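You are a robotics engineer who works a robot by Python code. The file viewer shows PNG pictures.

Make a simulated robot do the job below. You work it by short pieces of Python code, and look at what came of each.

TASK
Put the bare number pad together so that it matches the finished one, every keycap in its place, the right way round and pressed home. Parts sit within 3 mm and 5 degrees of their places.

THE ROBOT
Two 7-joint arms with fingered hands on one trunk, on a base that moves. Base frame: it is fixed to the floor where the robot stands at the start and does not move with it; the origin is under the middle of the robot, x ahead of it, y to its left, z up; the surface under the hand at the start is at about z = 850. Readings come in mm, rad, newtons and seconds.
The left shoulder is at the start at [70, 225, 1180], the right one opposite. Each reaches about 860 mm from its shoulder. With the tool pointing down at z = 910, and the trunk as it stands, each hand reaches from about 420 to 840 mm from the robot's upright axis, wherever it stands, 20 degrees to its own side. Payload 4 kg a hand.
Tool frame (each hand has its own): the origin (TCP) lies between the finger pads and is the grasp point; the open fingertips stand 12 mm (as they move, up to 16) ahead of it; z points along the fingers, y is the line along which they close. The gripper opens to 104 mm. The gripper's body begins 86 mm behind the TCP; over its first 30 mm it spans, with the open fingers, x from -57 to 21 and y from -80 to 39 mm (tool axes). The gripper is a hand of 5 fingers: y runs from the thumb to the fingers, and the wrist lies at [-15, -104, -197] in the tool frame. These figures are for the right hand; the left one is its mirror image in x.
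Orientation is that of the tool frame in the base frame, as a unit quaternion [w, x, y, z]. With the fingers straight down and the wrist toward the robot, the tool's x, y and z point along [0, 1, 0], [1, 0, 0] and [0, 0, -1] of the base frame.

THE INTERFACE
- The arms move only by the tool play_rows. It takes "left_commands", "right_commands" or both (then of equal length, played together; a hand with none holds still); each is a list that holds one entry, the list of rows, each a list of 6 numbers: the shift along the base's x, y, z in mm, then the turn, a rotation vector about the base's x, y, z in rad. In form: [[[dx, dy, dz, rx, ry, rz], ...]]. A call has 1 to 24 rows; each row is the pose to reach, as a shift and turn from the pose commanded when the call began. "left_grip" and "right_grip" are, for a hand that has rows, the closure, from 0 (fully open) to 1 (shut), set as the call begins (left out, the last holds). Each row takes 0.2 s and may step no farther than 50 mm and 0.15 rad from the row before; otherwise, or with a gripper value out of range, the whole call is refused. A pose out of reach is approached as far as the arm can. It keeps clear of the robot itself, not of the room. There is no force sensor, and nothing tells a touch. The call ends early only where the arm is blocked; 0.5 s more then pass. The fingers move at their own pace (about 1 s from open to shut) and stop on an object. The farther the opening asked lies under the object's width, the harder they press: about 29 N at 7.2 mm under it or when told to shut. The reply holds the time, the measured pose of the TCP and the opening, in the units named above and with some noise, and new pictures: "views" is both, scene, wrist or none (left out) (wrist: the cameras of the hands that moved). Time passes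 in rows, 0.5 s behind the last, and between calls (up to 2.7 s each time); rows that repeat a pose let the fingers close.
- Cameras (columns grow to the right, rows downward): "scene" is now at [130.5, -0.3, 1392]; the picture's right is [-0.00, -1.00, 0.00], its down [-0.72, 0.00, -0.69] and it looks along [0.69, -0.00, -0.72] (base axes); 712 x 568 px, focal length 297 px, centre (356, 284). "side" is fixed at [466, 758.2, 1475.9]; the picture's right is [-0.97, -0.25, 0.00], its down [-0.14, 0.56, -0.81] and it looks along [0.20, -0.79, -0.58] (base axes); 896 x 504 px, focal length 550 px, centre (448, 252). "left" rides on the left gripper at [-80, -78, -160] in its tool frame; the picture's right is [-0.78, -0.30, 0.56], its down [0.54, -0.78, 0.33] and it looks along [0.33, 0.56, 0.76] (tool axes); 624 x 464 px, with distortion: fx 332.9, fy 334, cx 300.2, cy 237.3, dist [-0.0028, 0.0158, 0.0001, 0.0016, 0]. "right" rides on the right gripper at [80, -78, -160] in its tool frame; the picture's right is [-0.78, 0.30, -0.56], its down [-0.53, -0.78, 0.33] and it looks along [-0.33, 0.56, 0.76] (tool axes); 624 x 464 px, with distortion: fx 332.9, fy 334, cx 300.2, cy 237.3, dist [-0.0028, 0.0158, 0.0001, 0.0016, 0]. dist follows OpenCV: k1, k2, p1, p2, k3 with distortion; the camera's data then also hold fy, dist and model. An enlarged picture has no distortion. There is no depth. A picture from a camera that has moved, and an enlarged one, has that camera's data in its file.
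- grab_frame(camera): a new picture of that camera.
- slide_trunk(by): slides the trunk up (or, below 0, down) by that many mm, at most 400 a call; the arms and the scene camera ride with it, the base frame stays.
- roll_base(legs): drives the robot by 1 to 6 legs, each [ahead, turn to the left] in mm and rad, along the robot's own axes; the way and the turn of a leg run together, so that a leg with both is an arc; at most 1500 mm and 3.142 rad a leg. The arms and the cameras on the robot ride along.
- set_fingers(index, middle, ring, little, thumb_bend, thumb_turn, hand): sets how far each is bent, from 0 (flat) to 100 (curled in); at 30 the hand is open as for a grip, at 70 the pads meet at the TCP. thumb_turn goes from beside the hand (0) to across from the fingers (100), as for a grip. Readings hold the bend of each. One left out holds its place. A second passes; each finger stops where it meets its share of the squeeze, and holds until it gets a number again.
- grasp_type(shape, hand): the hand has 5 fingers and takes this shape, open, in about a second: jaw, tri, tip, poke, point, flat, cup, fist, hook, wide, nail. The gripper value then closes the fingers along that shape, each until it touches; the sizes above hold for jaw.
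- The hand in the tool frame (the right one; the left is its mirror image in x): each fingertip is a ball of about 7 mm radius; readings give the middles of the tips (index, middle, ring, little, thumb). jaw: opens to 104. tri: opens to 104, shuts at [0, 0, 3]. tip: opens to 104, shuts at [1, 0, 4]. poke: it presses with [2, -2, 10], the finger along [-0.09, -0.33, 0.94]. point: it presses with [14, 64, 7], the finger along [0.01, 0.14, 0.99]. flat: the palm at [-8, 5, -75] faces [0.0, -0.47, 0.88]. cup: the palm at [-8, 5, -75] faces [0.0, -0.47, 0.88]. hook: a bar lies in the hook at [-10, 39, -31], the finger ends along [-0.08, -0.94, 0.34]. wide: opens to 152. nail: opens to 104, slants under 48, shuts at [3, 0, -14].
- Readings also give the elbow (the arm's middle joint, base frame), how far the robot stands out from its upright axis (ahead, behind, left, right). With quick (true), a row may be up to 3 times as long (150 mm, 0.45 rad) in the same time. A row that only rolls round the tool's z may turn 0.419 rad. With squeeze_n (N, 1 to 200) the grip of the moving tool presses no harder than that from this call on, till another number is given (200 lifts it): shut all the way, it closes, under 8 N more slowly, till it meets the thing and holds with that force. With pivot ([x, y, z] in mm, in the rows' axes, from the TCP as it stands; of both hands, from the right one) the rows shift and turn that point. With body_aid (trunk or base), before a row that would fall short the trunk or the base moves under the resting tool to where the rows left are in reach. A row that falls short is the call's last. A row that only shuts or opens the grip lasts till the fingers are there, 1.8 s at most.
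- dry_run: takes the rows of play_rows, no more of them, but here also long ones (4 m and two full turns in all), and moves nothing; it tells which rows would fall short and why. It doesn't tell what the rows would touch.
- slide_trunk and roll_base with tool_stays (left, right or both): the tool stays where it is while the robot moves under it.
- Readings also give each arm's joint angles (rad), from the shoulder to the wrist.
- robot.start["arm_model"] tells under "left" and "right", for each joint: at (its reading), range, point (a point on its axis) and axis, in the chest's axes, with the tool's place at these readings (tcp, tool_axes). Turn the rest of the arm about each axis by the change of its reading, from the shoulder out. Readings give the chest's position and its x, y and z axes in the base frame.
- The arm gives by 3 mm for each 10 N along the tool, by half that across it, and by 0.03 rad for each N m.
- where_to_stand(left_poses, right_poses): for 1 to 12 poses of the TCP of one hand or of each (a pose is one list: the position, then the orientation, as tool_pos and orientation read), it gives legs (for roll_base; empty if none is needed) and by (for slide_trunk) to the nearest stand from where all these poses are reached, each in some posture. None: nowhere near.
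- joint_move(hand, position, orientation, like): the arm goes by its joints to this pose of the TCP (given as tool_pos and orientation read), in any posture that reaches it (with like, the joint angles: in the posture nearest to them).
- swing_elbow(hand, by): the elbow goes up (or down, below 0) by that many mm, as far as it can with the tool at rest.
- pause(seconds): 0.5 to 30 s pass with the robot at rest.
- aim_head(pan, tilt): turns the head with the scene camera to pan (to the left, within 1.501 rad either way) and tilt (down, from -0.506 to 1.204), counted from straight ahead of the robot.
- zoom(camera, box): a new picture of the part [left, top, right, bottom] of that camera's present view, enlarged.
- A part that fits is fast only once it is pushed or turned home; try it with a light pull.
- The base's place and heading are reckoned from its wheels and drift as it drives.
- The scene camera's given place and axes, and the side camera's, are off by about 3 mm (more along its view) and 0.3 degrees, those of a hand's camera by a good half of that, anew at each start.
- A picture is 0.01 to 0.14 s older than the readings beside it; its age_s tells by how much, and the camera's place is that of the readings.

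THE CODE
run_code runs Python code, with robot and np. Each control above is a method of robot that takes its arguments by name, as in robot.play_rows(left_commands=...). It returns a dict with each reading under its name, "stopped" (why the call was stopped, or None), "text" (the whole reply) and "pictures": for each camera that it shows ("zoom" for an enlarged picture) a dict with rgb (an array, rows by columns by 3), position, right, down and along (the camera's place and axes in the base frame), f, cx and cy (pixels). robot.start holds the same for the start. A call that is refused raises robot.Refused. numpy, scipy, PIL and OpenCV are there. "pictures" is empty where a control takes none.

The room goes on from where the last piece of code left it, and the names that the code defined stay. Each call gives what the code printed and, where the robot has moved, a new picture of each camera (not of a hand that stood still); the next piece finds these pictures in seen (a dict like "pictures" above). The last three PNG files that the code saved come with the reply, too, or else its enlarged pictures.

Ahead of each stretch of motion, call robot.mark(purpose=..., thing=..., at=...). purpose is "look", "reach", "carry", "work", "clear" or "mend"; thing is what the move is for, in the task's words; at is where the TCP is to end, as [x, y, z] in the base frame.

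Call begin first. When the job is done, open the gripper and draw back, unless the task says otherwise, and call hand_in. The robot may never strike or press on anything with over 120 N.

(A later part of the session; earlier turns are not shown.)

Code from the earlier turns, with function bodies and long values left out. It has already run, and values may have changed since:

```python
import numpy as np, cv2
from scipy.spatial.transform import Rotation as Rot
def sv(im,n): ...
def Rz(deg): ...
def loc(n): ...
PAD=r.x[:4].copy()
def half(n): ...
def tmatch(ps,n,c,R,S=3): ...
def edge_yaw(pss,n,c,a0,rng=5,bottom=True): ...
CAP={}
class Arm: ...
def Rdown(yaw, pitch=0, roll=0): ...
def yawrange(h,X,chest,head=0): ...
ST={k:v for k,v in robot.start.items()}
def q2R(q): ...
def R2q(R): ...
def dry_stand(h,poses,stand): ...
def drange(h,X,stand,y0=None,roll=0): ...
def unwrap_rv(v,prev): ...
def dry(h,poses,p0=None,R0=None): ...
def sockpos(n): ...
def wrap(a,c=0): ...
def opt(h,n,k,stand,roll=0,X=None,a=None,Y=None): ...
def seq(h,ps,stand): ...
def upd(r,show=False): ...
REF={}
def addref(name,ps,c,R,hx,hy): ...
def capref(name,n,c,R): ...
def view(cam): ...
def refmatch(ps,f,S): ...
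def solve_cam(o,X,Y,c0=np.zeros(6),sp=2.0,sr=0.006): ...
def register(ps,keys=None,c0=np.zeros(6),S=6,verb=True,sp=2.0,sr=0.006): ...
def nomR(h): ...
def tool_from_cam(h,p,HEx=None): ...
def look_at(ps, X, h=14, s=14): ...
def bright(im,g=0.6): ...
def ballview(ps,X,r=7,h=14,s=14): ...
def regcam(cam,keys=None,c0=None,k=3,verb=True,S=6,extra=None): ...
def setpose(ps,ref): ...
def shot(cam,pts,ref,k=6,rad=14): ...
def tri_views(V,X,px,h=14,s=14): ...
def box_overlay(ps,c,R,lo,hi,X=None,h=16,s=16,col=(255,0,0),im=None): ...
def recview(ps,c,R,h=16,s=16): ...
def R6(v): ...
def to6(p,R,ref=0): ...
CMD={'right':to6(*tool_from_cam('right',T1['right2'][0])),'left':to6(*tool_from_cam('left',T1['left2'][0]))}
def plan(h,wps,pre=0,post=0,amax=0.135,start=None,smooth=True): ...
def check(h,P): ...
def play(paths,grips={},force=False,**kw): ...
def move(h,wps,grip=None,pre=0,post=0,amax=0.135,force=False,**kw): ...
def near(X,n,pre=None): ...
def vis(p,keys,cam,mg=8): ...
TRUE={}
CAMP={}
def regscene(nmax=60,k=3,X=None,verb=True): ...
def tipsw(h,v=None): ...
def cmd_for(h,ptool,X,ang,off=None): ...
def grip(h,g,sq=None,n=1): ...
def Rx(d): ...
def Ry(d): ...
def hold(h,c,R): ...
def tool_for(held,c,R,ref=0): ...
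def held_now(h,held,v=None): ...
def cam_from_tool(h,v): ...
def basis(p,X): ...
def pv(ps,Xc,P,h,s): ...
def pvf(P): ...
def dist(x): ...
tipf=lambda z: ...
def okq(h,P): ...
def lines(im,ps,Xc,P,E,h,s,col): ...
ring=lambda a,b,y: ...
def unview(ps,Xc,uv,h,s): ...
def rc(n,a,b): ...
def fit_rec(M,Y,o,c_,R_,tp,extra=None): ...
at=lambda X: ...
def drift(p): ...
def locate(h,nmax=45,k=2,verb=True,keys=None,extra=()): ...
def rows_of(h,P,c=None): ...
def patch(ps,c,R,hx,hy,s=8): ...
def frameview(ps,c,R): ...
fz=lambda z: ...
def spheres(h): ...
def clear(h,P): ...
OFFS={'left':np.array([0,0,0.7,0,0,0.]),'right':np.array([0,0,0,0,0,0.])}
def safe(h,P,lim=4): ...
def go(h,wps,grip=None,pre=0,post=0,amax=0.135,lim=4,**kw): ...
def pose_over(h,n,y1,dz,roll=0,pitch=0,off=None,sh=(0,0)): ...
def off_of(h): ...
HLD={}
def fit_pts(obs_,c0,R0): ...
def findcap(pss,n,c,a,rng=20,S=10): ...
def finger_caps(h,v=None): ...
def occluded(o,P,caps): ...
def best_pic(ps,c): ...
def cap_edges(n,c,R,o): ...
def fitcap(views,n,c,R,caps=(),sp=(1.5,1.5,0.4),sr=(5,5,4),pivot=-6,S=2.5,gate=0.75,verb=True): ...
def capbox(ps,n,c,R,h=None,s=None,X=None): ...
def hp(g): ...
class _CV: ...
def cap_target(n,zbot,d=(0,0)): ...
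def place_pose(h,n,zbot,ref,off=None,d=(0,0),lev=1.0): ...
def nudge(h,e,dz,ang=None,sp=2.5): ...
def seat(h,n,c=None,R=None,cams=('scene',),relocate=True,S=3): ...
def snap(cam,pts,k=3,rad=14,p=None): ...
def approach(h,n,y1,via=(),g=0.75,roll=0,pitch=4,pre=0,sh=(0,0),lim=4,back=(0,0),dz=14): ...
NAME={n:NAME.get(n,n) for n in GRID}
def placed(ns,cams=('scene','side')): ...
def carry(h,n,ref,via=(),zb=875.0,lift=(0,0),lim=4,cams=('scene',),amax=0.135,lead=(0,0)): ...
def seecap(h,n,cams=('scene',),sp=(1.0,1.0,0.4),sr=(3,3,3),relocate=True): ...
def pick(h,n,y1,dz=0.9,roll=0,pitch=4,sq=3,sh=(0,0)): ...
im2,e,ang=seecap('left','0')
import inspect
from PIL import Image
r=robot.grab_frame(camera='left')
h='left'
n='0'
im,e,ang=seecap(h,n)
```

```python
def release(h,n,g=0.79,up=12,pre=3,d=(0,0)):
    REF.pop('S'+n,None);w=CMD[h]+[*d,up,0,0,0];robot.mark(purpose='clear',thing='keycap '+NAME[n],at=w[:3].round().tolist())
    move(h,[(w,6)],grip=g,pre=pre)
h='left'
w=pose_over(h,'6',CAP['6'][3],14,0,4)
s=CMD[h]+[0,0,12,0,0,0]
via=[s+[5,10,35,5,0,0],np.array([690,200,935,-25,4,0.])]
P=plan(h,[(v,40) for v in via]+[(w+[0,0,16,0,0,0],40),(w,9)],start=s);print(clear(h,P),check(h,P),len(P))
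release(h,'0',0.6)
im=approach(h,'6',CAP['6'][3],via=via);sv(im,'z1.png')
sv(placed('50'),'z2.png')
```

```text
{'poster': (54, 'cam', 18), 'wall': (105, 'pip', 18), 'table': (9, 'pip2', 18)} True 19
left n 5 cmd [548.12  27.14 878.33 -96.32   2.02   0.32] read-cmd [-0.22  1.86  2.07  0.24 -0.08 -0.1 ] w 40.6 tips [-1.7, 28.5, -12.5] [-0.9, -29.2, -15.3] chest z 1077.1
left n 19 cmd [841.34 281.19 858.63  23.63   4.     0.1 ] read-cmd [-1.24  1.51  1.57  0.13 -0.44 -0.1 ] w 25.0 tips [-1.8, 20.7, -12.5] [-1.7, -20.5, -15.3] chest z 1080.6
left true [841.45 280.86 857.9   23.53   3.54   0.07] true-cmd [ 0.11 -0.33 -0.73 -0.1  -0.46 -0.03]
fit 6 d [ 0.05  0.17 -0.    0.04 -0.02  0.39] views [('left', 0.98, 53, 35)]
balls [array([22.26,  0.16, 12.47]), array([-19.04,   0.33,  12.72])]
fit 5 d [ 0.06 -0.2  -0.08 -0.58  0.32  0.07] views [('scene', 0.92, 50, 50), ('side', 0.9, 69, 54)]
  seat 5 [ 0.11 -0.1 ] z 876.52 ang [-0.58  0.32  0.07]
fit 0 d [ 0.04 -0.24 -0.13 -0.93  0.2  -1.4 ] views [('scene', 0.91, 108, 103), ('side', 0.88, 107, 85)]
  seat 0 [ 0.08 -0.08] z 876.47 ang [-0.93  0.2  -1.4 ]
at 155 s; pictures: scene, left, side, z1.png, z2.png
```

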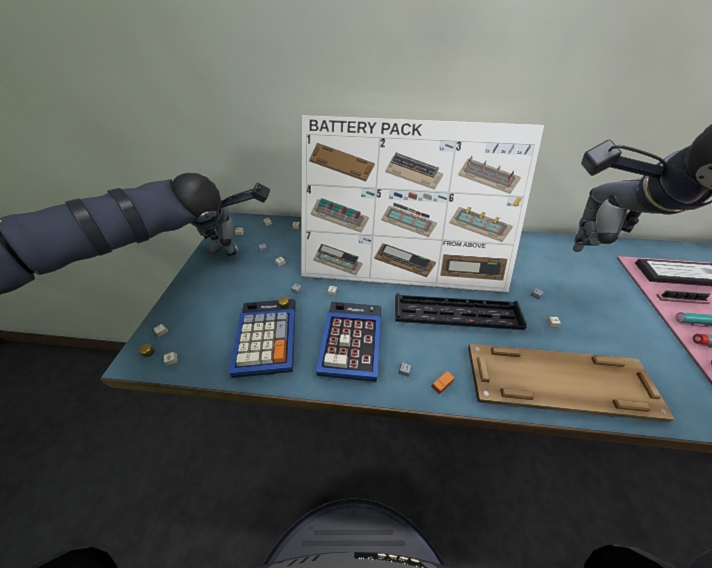

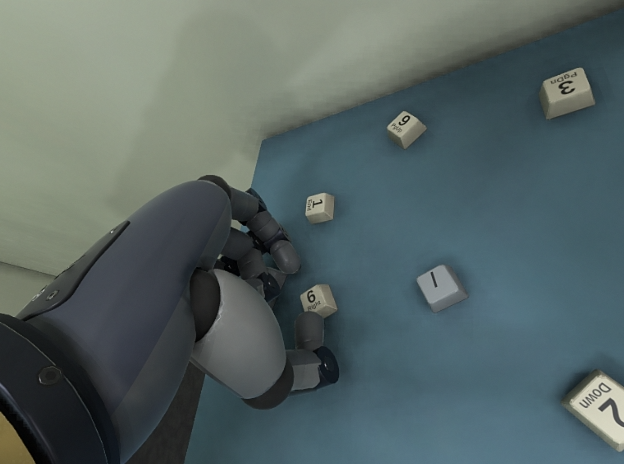

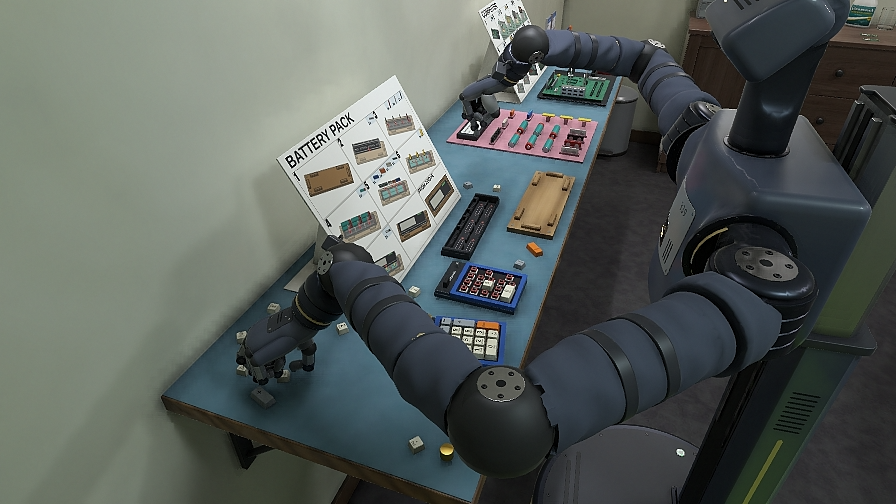

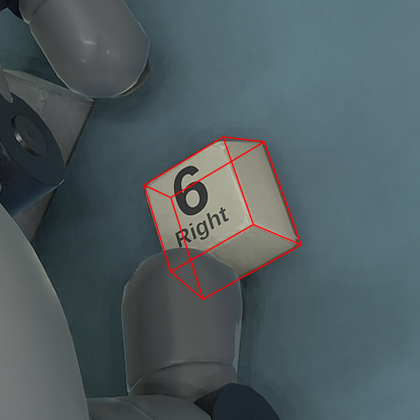

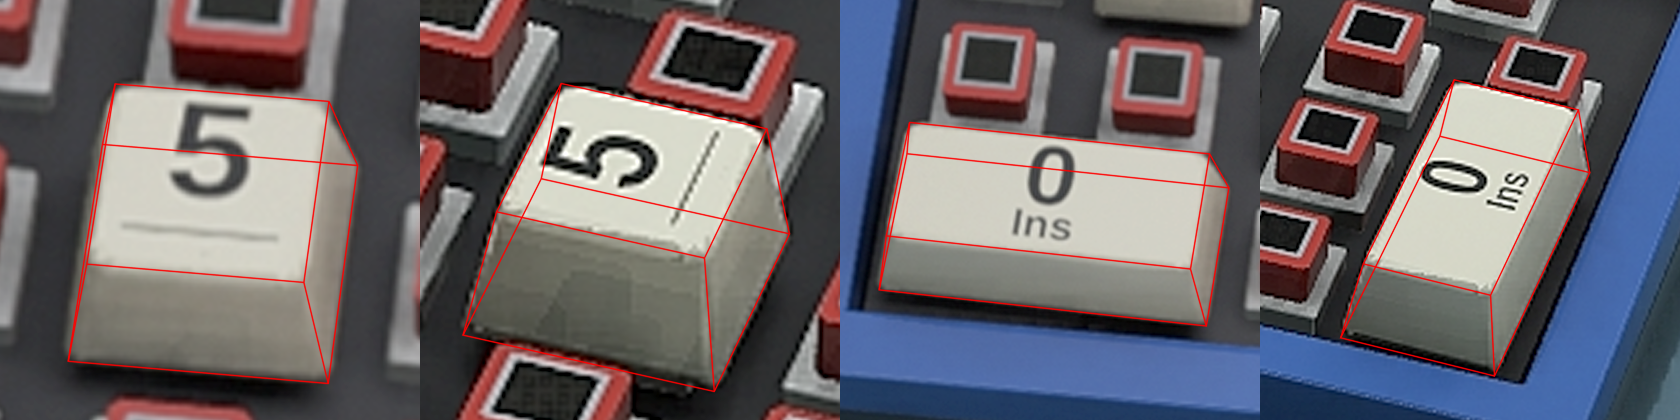

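```python
capref('K5','5',cap_target('5',865.5),Rz(PAD[3]))
h='left';n='6'
a0=pick(h,n,CAP[n][3]);sv(a0,'z1.png')
```

```text
left n 3 cmd [841.23 282.22 846.77  23.74   4.46   0.03] read-cmd [-0.33  2.28 -0.27  0.02 -0.11  0.21] w 25.0 tips [-1.8, 20.7, -12.5] [-1.7, -20.5, -15.3] chest z 1080.4
left n 1 cmd [841.23 282.22 846.77  23.74   4.46   0.03] read-cmd [-0.63  2.18  0.13  0.02 -0.11  0.21] w 10.5 tips [-3.5, 12.0, -13.0] [-2.8, -16.0, -14.5] chest z 1080.5
left true [840.52 282.23 846.66  23.53   4.28   0.23] true-cmd [-0.72  0.01 -0.11 -0.21 -0.19  0.2 ]
fit 6 d [-0.21  0.43 -0.04  1.34 -0.22  0.02] views [('left', 0.95, 41, 35)]
balls [array([13.29, -0.2 ,  1.33]), array([-14.74,   0.54,   0.83])]
held [ -3.3   -1.35 -12.62]
at 158 s; pictures: scene, left, side, z1.png
```

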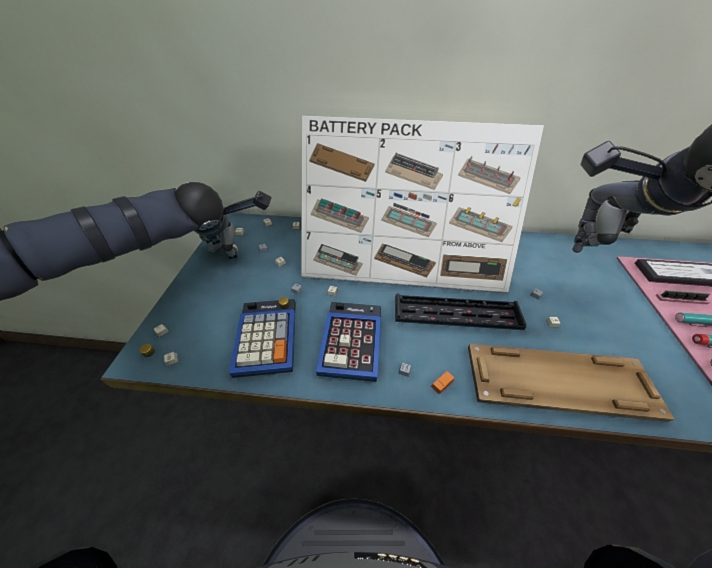

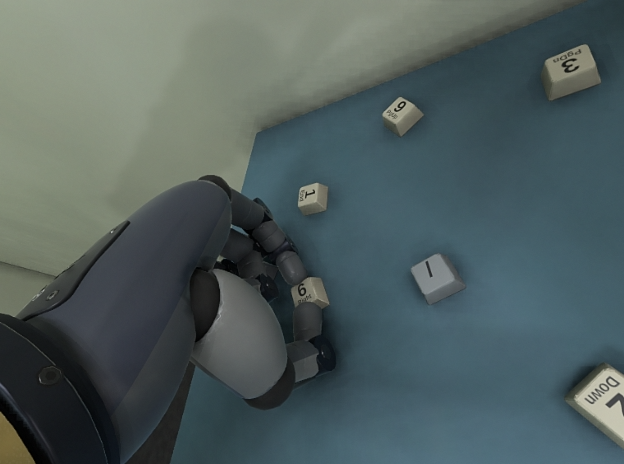

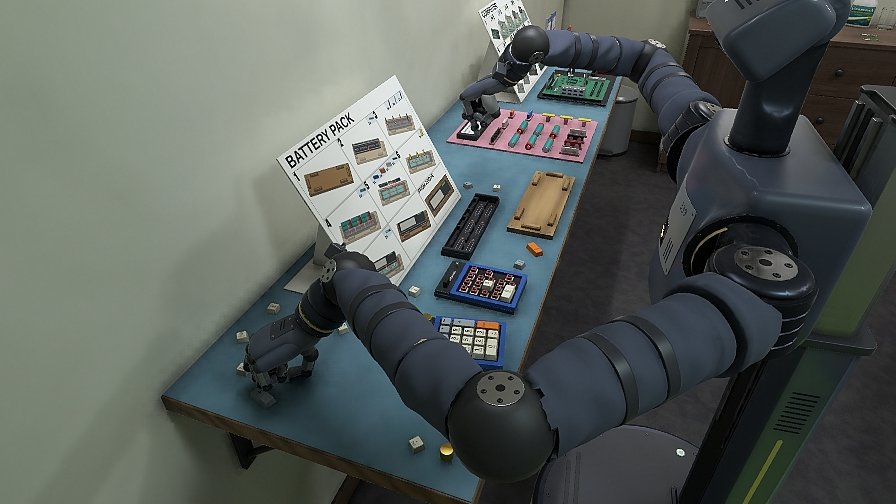

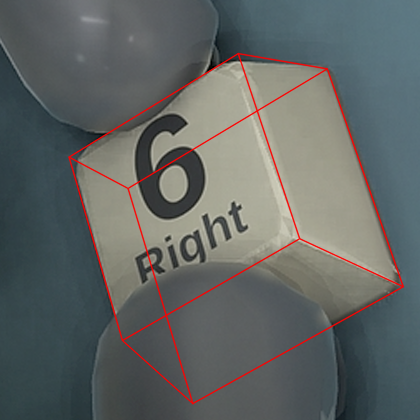

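```python
im,e,ang=carry(h,n,-6,via=[np.array([735,195,912,12,4,0.])],lift=(-8,-5),lead=(8,12));sv(im,'z1.png')
```

```text
left n 15 cmd [583.35  -1.44 872.94  -6.11   4.06  -1.01] read-cmd [-1.95  1.54  1.46  0.23  0.06 -0.24] w 9.9 tips [-4.0, 11.5, -12.8] [-2.3, -15.4, -14.7] chest z 1076.8
left true [584.6   -1.41 873.28  -6.13   4.1   -1.07] true-cmd [ 1.25  0.03  0.34 -0.02  0.04 -0.06]
shift in hand [-0.03 -0.61 -0.1 ]
fit 6 d [ 0.01 -0.01 -0.   -0.08 -0.07 -0.16] views [('left', 0.95, 40, 33)]
stem tip vs socket [ 1.31 -1.18  3.45] angles [-0.11 -0.19 -1.31]
at 162 s; pictures: scene, left, side, z1.png
```

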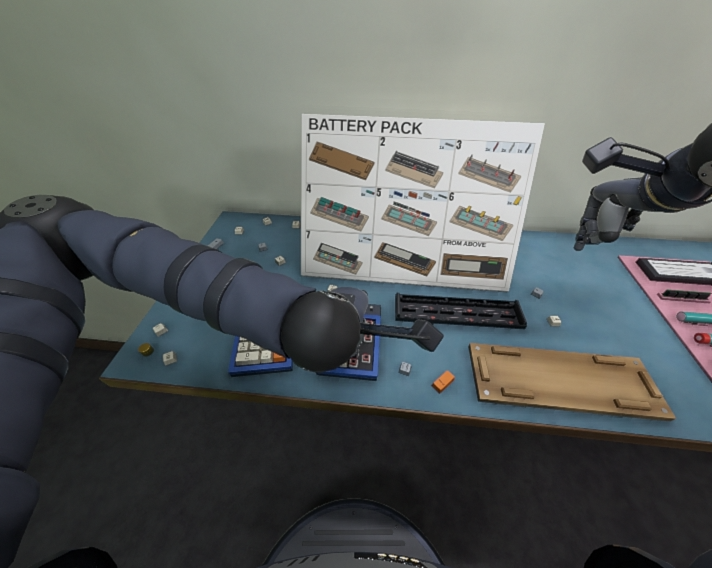

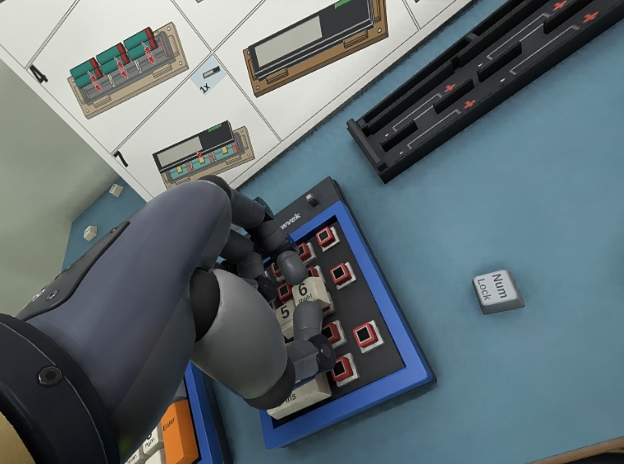

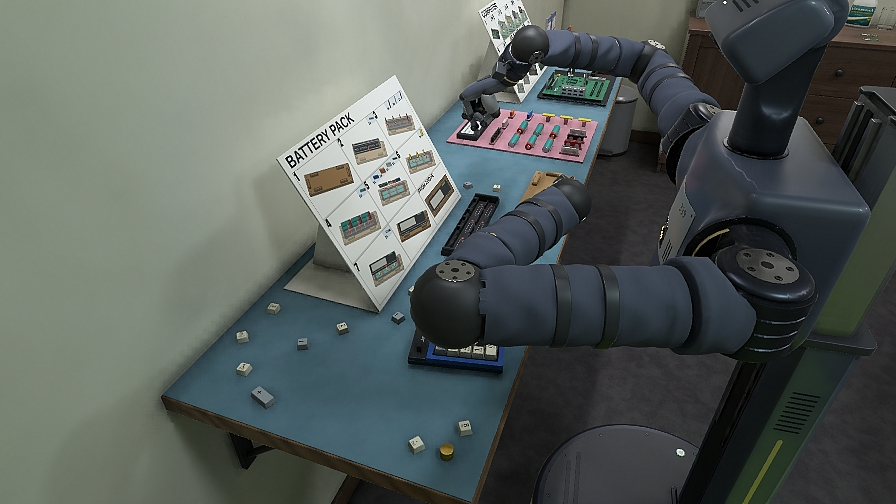

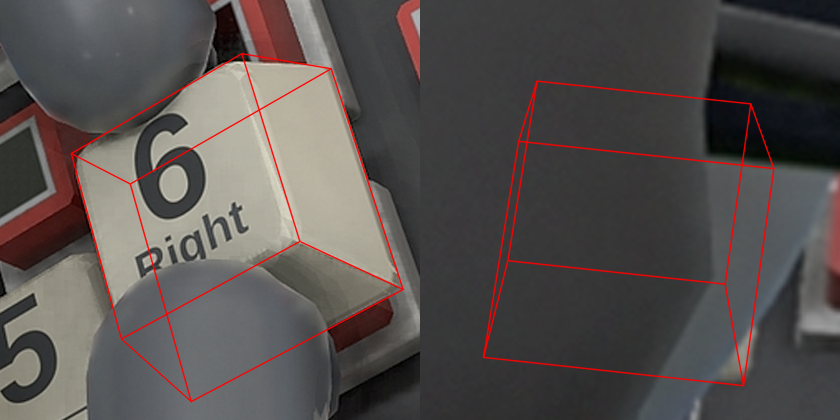

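```python
nudge(h,e*[0.85,0.85,1],-(e[2]+3))
im,e,ang=seecap(h,n,cams=());sv(im,'z1.png')
```

```text
left n 4 cmd [582.35  -0.33 866.49  -6.11   4.06  -1.01] read-cmd [-3.15  1.73  2.71  0.23  0.06 -0.24] w 9.9 tips [-4.0, 11.5, -12.8] [-2.3, -15.4, -14.7] chest z 1077.0
left true [582.74   0.38 867.21  -6.13   4.03  -1.1 ] true-cmd [ 0.39  0.71  0.72 -0.02 -0.03 -0.09]
shift in hand [ 0.17  0.23 -0.  ]
fit 6 d [ 0.02  0.   -0.02 -0.14 -0.01  0.06] views [('left', 0.95, 39, 29)]
stem tip vs socket [-0.53  0.34 -2.63] angles [-1.77 -0.15 -1.26]
at 163 s; pictures: scene, left, side, z1.png
```

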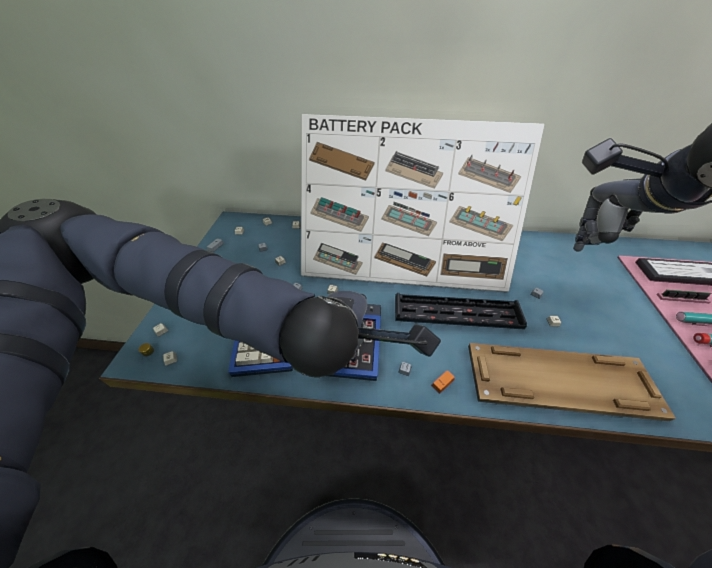

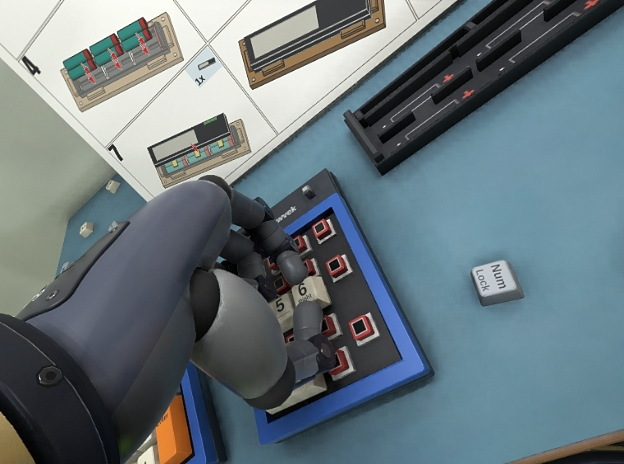

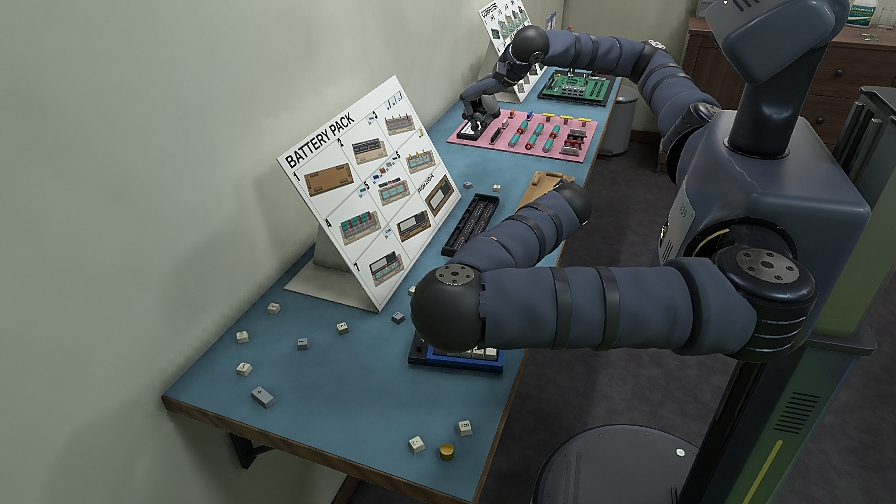

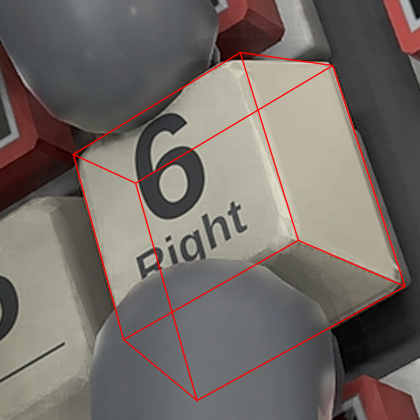

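```python
h='left';n='N'
OFFS['left']=np.array([0.3,0.4,0.3,0,0,-0.1])
w=pose_over(h,n,CAP[n][3],14,0,4)
s=CMD[h]+[0,0,12,0,0,0]
via=[s+[-3,-8,20,-12,0,0],np.array([546,-72,902,-92,4,0.])]
P=plan(h,[(v,40) for v in via]+[(w+[0,0,16,0,0,0],40),(w,9)],start=s);print(clear(h,P),check(h,P),len(P));print(P.round(0))
```

```text
{'poster': (134, 'pip2', 0), 'wall': (316, 'wrist', 14), 'table': (9, 'pip2', 16)} True 17
[[ 581.   -4.  888.  -12.    4.   -1.]
 [ 579.   -8.  898.  -18.    4.   -1.]
 [ 576.  -15.  899.  -26.    4.   -1.]
 [ 573.  -21.  899.  -33.    4.   -1.]
 [ 569.  -27.  900.  -40.    4.   -1.]
 [ 566.  -34.  900.  -48.    4.   -1.]
 [ 563.  -40.  900.  -55.    4.   -1.]
 [ 559.  -47.  901.  -62.    4.   -0.]
 [ 556.  -53.  901.  -70.    4.   -0.]
 [ 553.  -59.  901.  -77.    4.   -0.]
 [ 549.  -66.  902.  -85.    4.   -0.]
 [ 546.  -72.  902.  -92.    4.    0.]
 [ 544.  -77.  893.  -98.    4.    0.]
 [ 543.  -81.  884. -104.    4.    0.]
 [ 541.  -86.  874. -110.    4.    0.]
 [ 541.  -86.  866. -110.    4.    0.]
 [ 541.  -86.  858. -110.    4.    0.]]
at 163 s; pictures: scene, side
```

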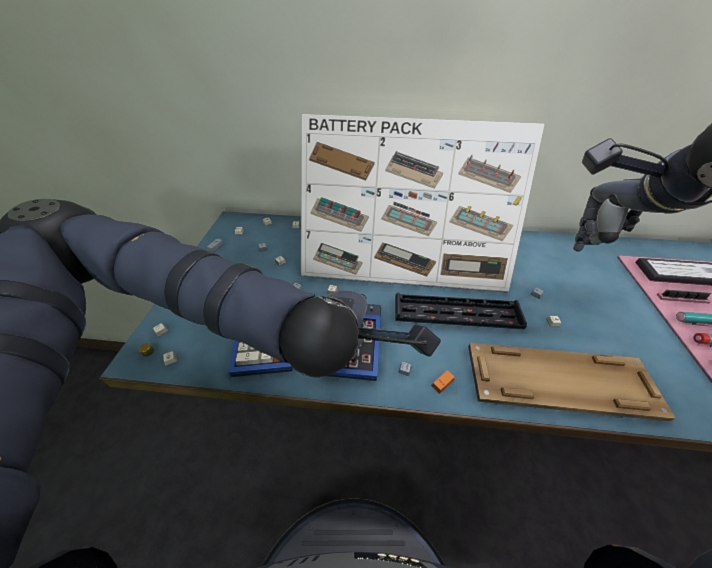

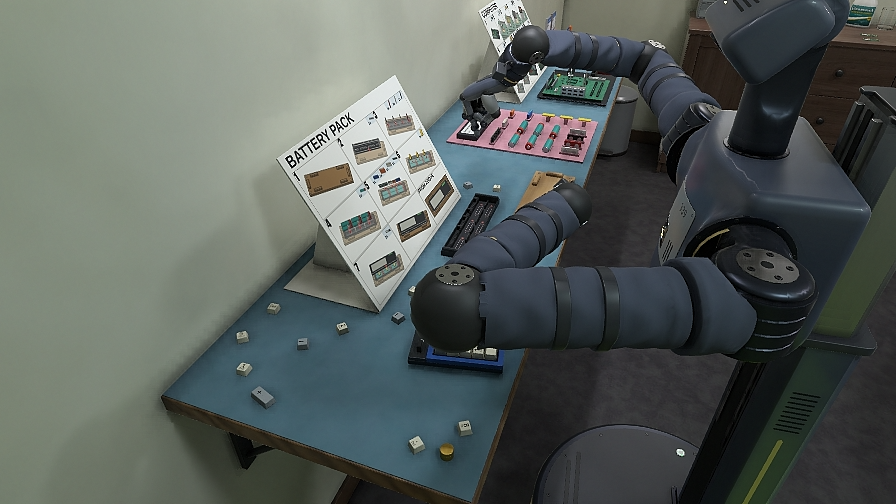

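```python
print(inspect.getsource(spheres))
Sp,Sr,nm=spheres('left');print([(a,b.round(1).tolist(),c) for a,b,c in zip(nm,Sp,Sr)])
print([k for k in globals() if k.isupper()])
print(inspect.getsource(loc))
```

```text
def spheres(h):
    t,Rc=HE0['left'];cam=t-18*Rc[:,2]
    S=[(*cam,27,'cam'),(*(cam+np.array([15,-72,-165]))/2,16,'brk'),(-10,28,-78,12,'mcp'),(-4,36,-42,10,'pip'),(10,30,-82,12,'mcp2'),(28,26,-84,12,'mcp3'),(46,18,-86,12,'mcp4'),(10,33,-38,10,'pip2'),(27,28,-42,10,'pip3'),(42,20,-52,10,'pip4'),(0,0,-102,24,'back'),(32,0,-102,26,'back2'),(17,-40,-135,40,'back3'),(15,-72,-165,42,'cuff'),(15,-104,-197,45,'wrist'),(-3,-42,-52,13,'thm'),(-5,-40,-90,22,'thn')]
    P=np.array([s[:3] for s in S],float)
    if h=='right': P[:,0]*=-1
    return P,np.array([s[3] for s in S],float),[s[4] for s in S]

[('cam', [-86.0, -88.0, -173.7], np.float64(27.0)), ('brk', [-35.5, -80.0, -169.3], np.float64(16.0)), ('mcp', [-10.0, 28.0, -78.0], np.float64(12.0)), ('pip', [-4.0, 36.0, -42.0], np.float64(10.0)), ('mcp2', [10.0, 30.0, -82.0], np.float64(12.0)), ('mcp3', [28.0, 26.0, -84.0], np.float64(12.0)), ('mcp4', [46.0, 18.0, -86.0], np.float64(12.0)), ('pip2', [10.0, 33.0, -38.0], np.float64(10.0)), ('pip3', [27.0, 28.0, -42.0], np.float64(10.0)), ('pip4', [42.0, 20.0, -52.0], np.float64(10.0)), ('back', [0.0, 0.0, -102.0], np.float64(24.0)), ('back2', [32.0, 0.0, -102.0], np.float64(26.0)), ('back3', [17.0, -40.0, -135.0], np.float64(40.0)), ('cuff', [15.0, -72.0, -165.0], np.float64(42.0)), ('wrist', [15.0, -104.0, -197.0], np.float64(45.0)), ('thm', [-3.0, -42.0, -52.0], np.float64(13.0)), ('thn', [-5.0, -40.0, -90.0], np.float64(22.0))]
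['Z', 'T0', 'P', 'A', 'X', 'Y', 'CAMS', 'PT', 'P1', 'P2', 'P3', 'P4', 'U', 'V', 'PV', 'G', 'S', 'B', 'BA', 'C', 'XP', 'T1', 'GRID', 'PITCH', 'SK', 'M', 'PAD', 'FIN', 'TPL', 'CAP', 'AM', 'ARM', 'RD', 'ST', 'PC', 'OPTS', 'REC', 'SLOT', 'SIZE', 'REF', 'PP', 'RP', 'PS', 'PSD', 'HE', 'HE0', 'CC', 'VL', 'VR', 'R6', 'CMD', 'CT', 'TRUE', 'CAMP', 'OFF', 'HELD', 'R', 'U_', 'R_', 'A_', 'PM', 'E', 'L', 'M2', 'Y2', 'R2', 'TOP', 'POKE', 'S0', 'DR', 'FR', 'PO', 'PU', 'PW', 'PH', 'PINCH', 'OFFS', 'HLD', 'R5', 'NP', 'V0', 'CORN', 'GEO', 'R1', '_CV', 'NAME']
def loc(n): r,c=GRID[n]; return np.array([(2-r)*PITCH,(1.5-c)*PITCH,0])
at 163 s; pictures: none, as the robot has not moved
```

```python
def boxdist(X,c,R,hs):
    q=np.abs((np.atleast_2d(X)-c)@R)-hs;return np.linalg.norm(np.maximum(q,0),axis=1)+np.minimum(q.max(1),0)
def knuck(h,v,opening=20.5):
    sx=1 if h=='left' else -1
    T=np.array([[-1.8*sx,opening,-12.5],[-1.7*sx,-opening,-15.3],[-1.8*sx,opening+17,-20],[-1.7*sx,-opening-19,-22.8]]);return v[:3]+T@R6(v).T
for y1,pt in ((-110.3,4),(-110.3,0),(-20.3,4)):
    v=pose_over('left','N',y1,0.9,0,pt,np.zeros(6));K=knuck('left',v)
    print(y1,pt,K.round(1),boxdist(K,np.array([*PAD[:2],858]),Rz(PAD[3]),np.array([57.4,47.5,10])))
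v=TRUE['left'];fc=finger_caps('left');ps=shot('left',[fc[1][1],fc[0][1]],CAMP['left'][0],4,22)
sv(np.hstack([ballview(ps[:1],fc[1][1],10,22,12),ballview(ps[-1:],fc[0][1],9,22,12)]),'z1.png')
```

```text
-110.3 4 [[ 533.3 -103.4  859.6]
 [ 547.6  -64.9  859.5]
 [ 527.6 -118.8  868.2]
 [ 554.4  -46.6  865.6]] [66.35 26.54 82.28  7.66]
-110.3 0 [[ 533.3 -103.4  858. ]
 [ 547.6  -64.9  860.8]
 [ 527.4 -119.3  865.5]
 [ 554.2  -47.1  868.3]] [66.29 26.57 82.77  8.16]
-20.3 4 [[561.2 -88.7 859.6]
 [522.7 -74.4 859.5]
 [576.6 -94.4 868.2]
 [504.4 -67.6 865.6]] [48.78 38.59 52.81 35.8 ]
at 163 s; pictures: z1.png
```

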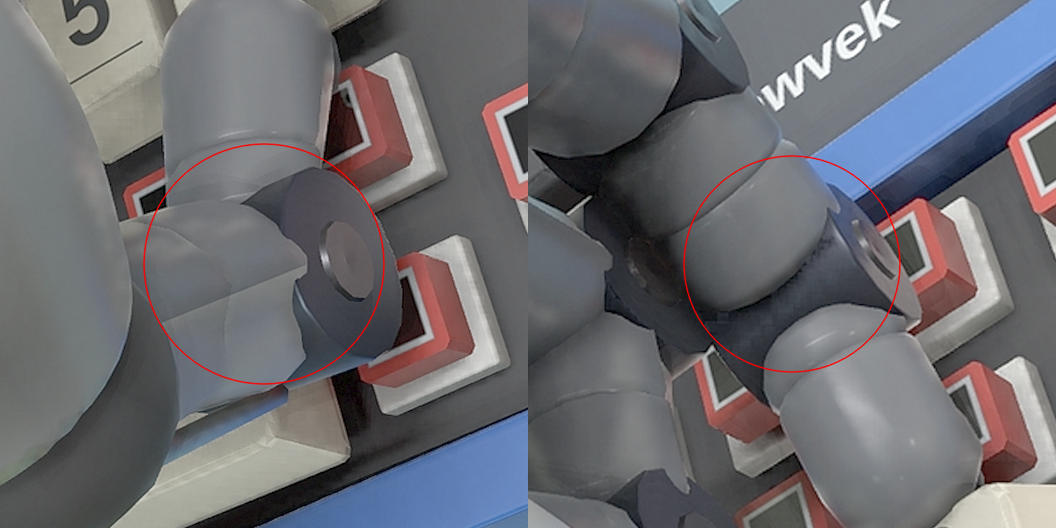

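```python
h='left';n='N';y1=CAP[n][3]+90
w=pose_over(h,n,y1,14,0,4)
s=CMD[h]+[0,0,12,0,0,0]
via=[s+[-3,-8,20,-2,0,0],np.array([548,-70,900,-18,4,0.])]
P=plan(h,[(v,40) for v in via]+[(w+[0,0,16,0,0,0],40),(w,9)],start=s);print(clear(h,P),check(h,P),len(P))
def preview(h,n,y1,ref,via=(),roll=0,pitch=4,lift=(0,0),lead=(0,0),dz=0.9):
    g=pose_over(h,n,y1,dz,roll,pitch,np.zeros(6));Rt=R6(g);H=(Rt.T@(CAP[n][:3]-g[:3]),Rt.T@Rz(CAP[n][3]))
    w=tool_for(H,cap_target(n,875),Rz(PAD[3]),ref)
    P=plan(h,[(g+[0,0,10,0,0,0],10),(g+[*lift,32,0,0,0],24)]+[(v,42) for v in via]+[(w+[*lead,22,0,0,0],42),(w+[0,0,5,0,0,0],18),(w-[0,0,8,0,0,0],5)],start=g)
    return g,w,P
g,w2,P2=preview(h,n,y1,84,via=[np.array([555,-62,900,0,4,0.])]);print(g,w2,clear(h,P2),check(h,np.vstack([P,P2])),len(P2))
r=robot.dry_run(left_commands=[rows_of(h,np.vstack([P[::2],P2[::2],P2[-1:]]))]);print(r['text'][:600])
```

```text
{'poster': (140, 'pip2', 0), 'wall': (335, 'pip', 0), 'table': (9, 'pip2', 5)} True 6
[543.43 -80.24 845.66 -20.28   4.     0.  ] [619.91  33.21 872.85  83.92   4.     0.  ] {'poster': (90, 'cam', 19), 'wall': (226, 'cam', 15), 'table': (6, 'pip2', 0)} True 20
every row is in reach
left fingertips at the last pose, as now bent (base frame): [[623.0, 46.0, 880.0], [608.0, 29.0, 919.0], [592.0, 28.0, 926.0], [581.0, 28.0, 932.0], [619.0, 19.0, 881.0]]
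at 163 s; pictures: scene, side
```

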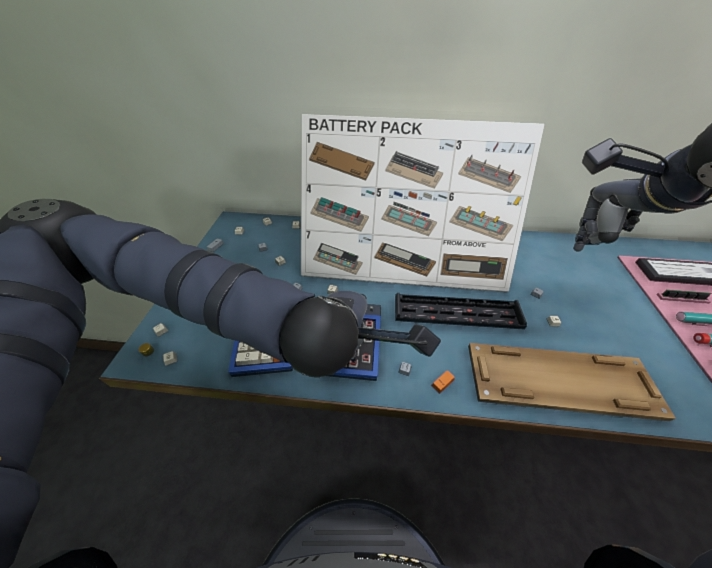

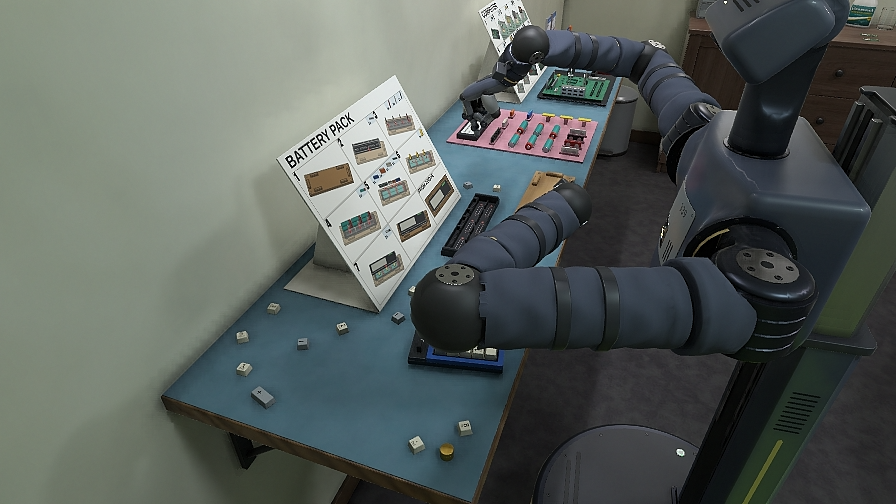

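```python
release(h,'6')
im=approach(h,n,y1,via=via);sv(np.hstack([im,seat(h,'6',cap_target('6',865.5),cams=(),relocate=False)[0]]),'z1.png')
```

```text
left n 5 cmd [582.35  -0.33 878.49  -6.11   4.06  -1.01] read-cmd [-1.85  1.03  2.11  0.23  0.06 -0.24] w 22.3 tips [-2.3, 19.1, -13.0] [-3.6, -18.7, -14.9] chest z 1075.5
left n 6 cmd [543.13 -80.64 858.46 -20.28   4.     0.1 ] read-cmd [-2.63  1.14  1.54  0.4  -0.31 -0.03] w 24.9 tips [-1.9, 20.4, -13.2] [-3.1, -21.5, -15.5] chest z 1073.7
left true [542.19 -80.14 858.6  -20.16   3.73   0.14] true-cmd [-0.93  0.5   0.14  0.12 -0.27  0.04]
fit N d [-0.08  0.06 -0.    0.02  0.02  0.02] views [('left', 0.97, 54, 53)]
balls [array([-0.77, 21.  , 14.29]), array([  0.52, -20.96,  13.86])]
no view of 6
top offset [0. 0.] z 876.5 angles [0. 0. 0.]
at 166 s; pictures: scene, left, side, z1.png
```

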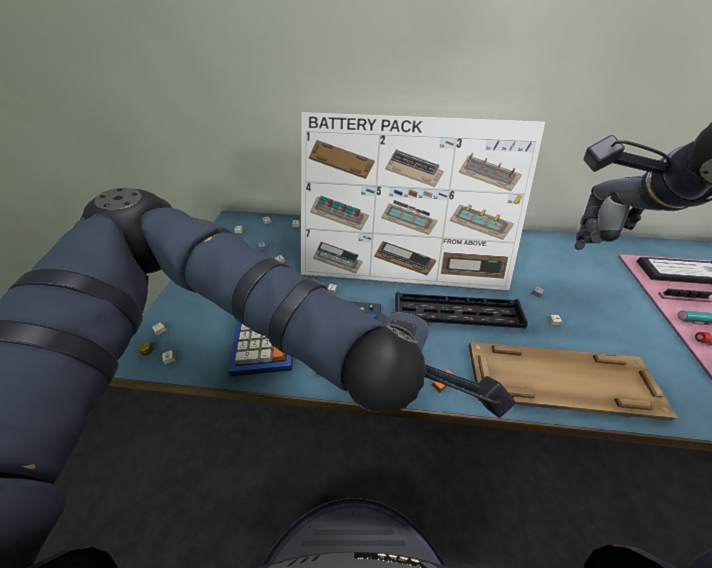

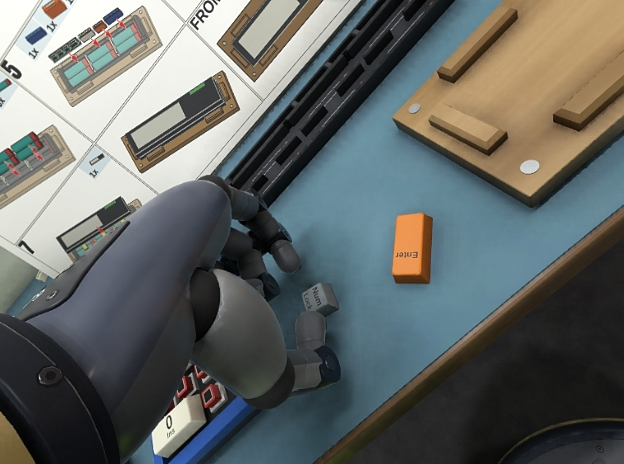

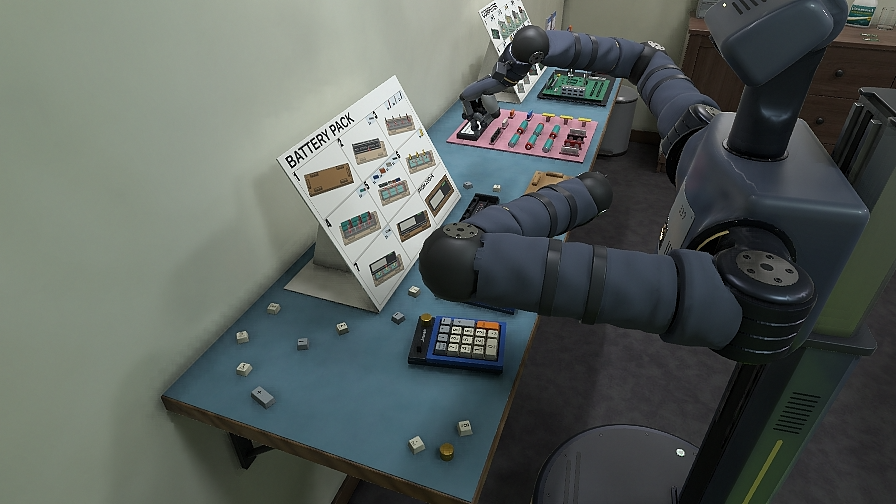

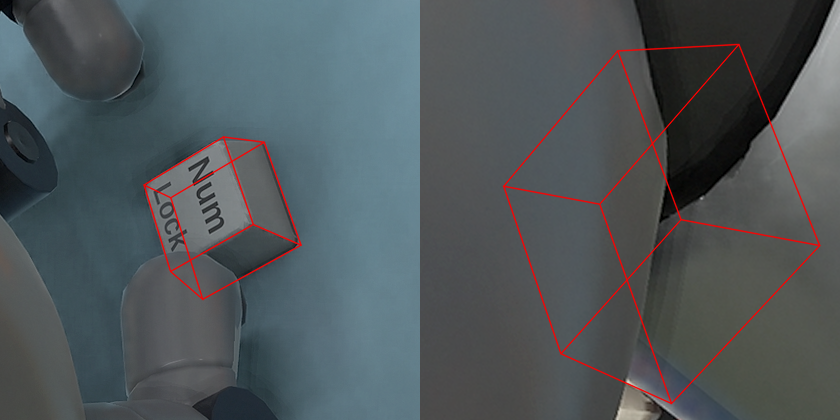

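```python
a0=pick(h,n,y1);sv(a0,'z1.png')
```

```text
left n 3 cmd [544.36 -80.73 845.52 -20.4    4.27  -0.04] read-cmd [-2.76  3.13  1.18  0.2  -0.14 -0.05] w 24.9 tips [-1.9, 20.4, -13.2] [-3.1, -21.5, -15.5] chest z 1073.7
left n 1 cmd [544.36 -80.73 845.52 -20.4    4.27  -0.04] read-cmd [-2.86  2.83  1.48  0.21 -0.21 -0.14] w 10.9 tips [-3.0, 12.7, -13.2] [-3.6, -14.8, -14.6] chest z 1073.7
left true [543.92 -79.73 846.2  -20.45   4.11  -0.02] true-cmd [-0.44  1.    0.69 -0.05 -0.16  0.02]
fit N d [-0.23  0.69  0.   -0.14  0.01 -0.51] views [('left', 0.87, 41, 38)]
balls [array([-0.51, 13.97,  1.5 ]), array([  0.25, -13.55,   0.86])]
held [ -3.43  -1.35 -12.74]
at 169 s; pictures: scene, left, side, z1.png
```

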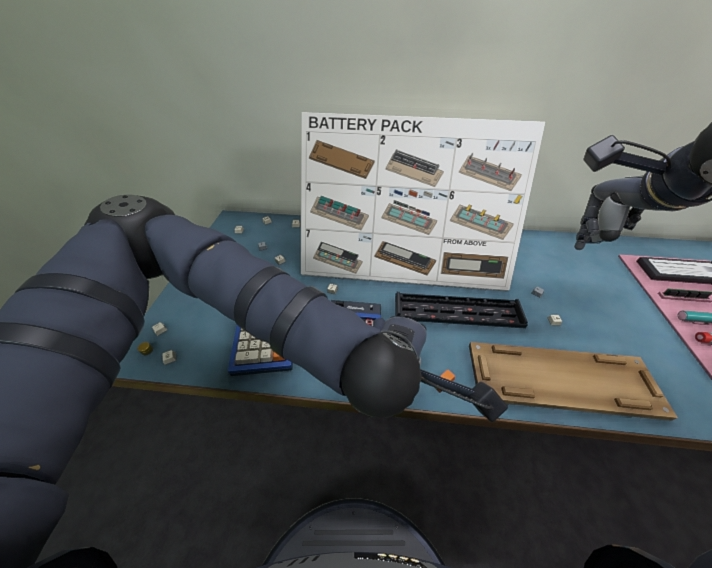

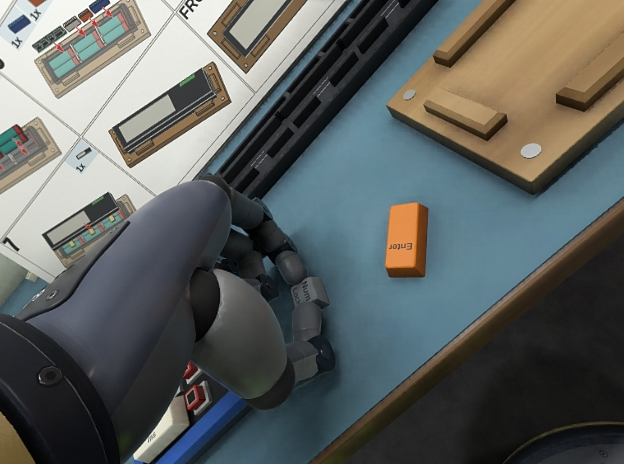

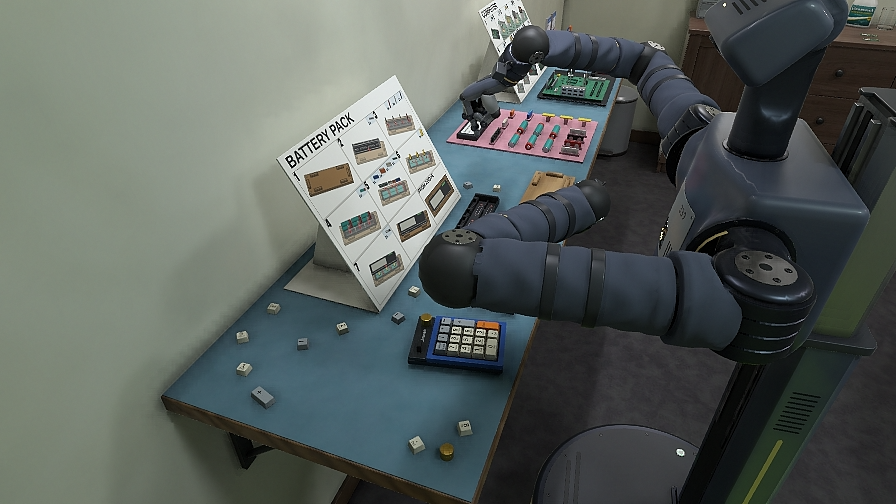

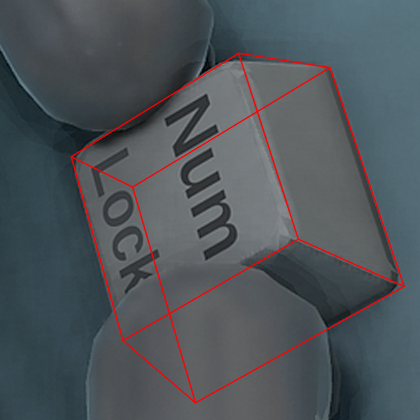

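```python
im,e,ang=carry(h,n,84,via=[np.array([555,-62,900,0,4,0.])],cams=('scene','side'));sv(im,'z1.png')
```

```text
left n 18 cmd [619.13  32.44 873.1   84.26   4.25   0.07] read-cmd [-2.53  3.36  3.2   0.23  0.1   0.02] w 9.9 tips [-4.0, 12.0, -12.7] [-2.4, -14.3, -13.8] chest z 1075.8
left true [619.11  33.36 874.66  84.36   4.36   0.02] true-cmd [-0.02  0.92  1.56  0.11  0.11 -0.06]
shift in hand [ 0.58 -0.65 -0.21]
fit N d [-0.01  0.01 -0.01  0.09  0.12 -0.06] views [('left', 0.92, 41, 38)]
stem tip vs socket [ 0.09 -0.12  4.76] angles [ 0.32  0.73 -1.1 ]
at 173 s; pictures: scene, left, side, z1.png
```

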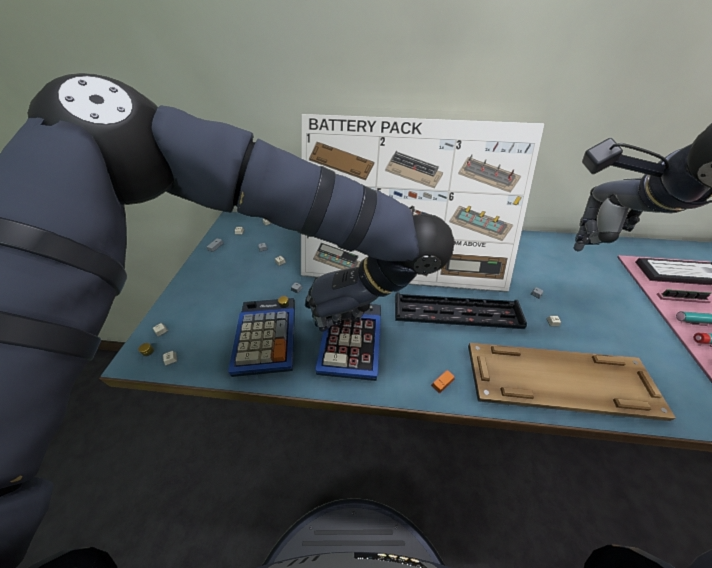

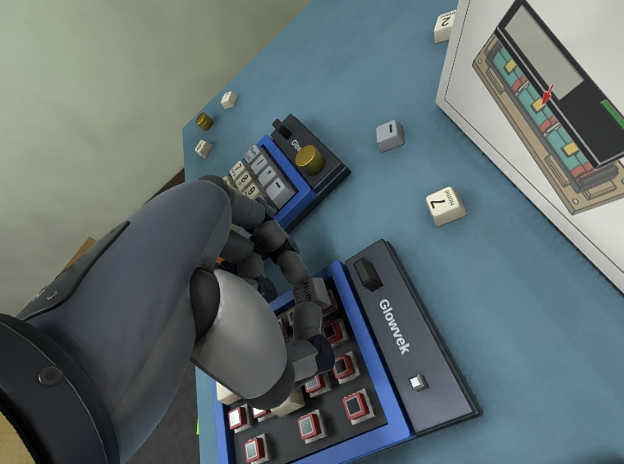

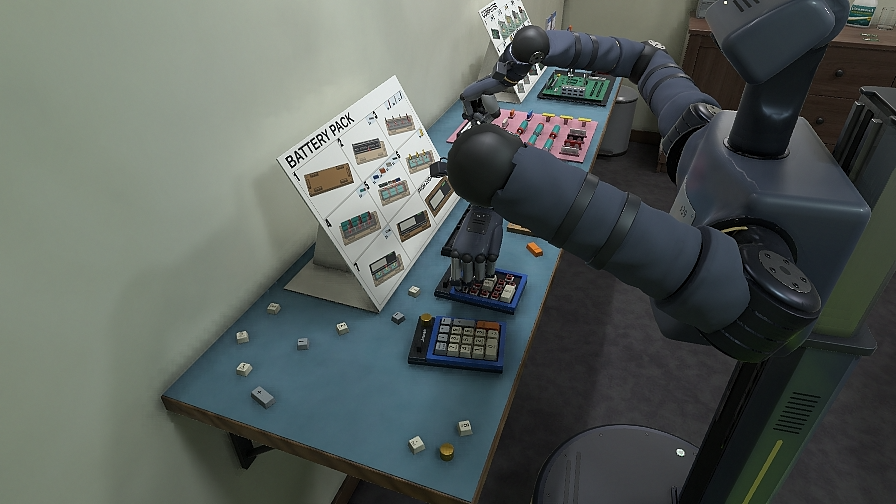

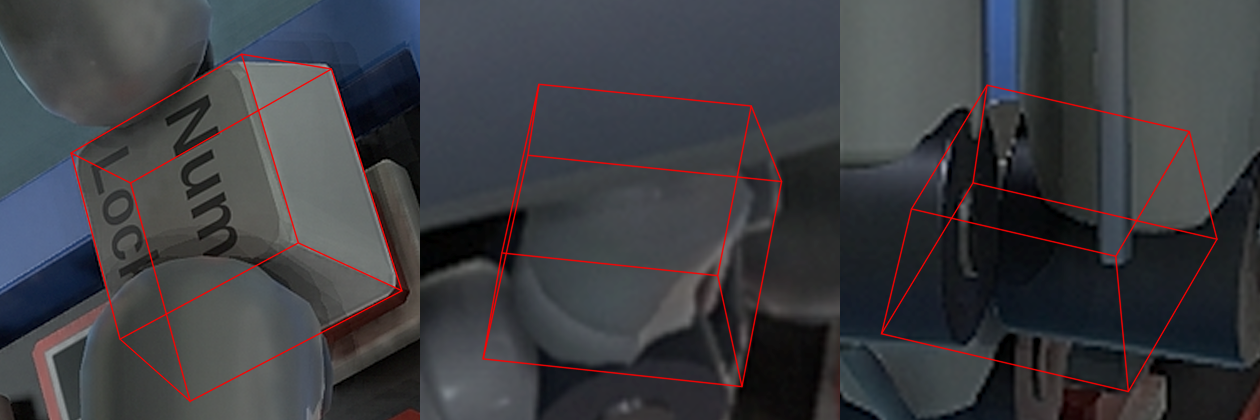

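```python
nudge(h,e*[0.85,0.85,1],-(e[2]+3))
im,e,ang=seecap(h,n,cams=());sv(im,'z1.png')
```

```text
left n 4 cmd [619.07  32.55 865.33  84.26   4.25   0.07] read-cmd [-1.57  2.75  1.47  0.12  0.1   0.03] w 9.9 tips [-4.0, 12.0, -12.7] [-1.9, -14.2, -13.9] chest z 1076.8
left true [619.29  33.16 865.63  84.26   4.31   0.03] true-cmd [ 0.23  0.61  0.29  0.01  0.06 -0.05]
shift in hand [-0.09 -0.1  -0.01]
fit N d [-0.    0.02 -0.01  0.08 -0.07 -0.03] views [('left', 0.93, 41, 36)]
stem tip vs socket [ 0.22 -0.31 -4.29] angles [ 0.65  0.56 -1.24]
at 174 s; pictures: scene, left, side, z1.png
```

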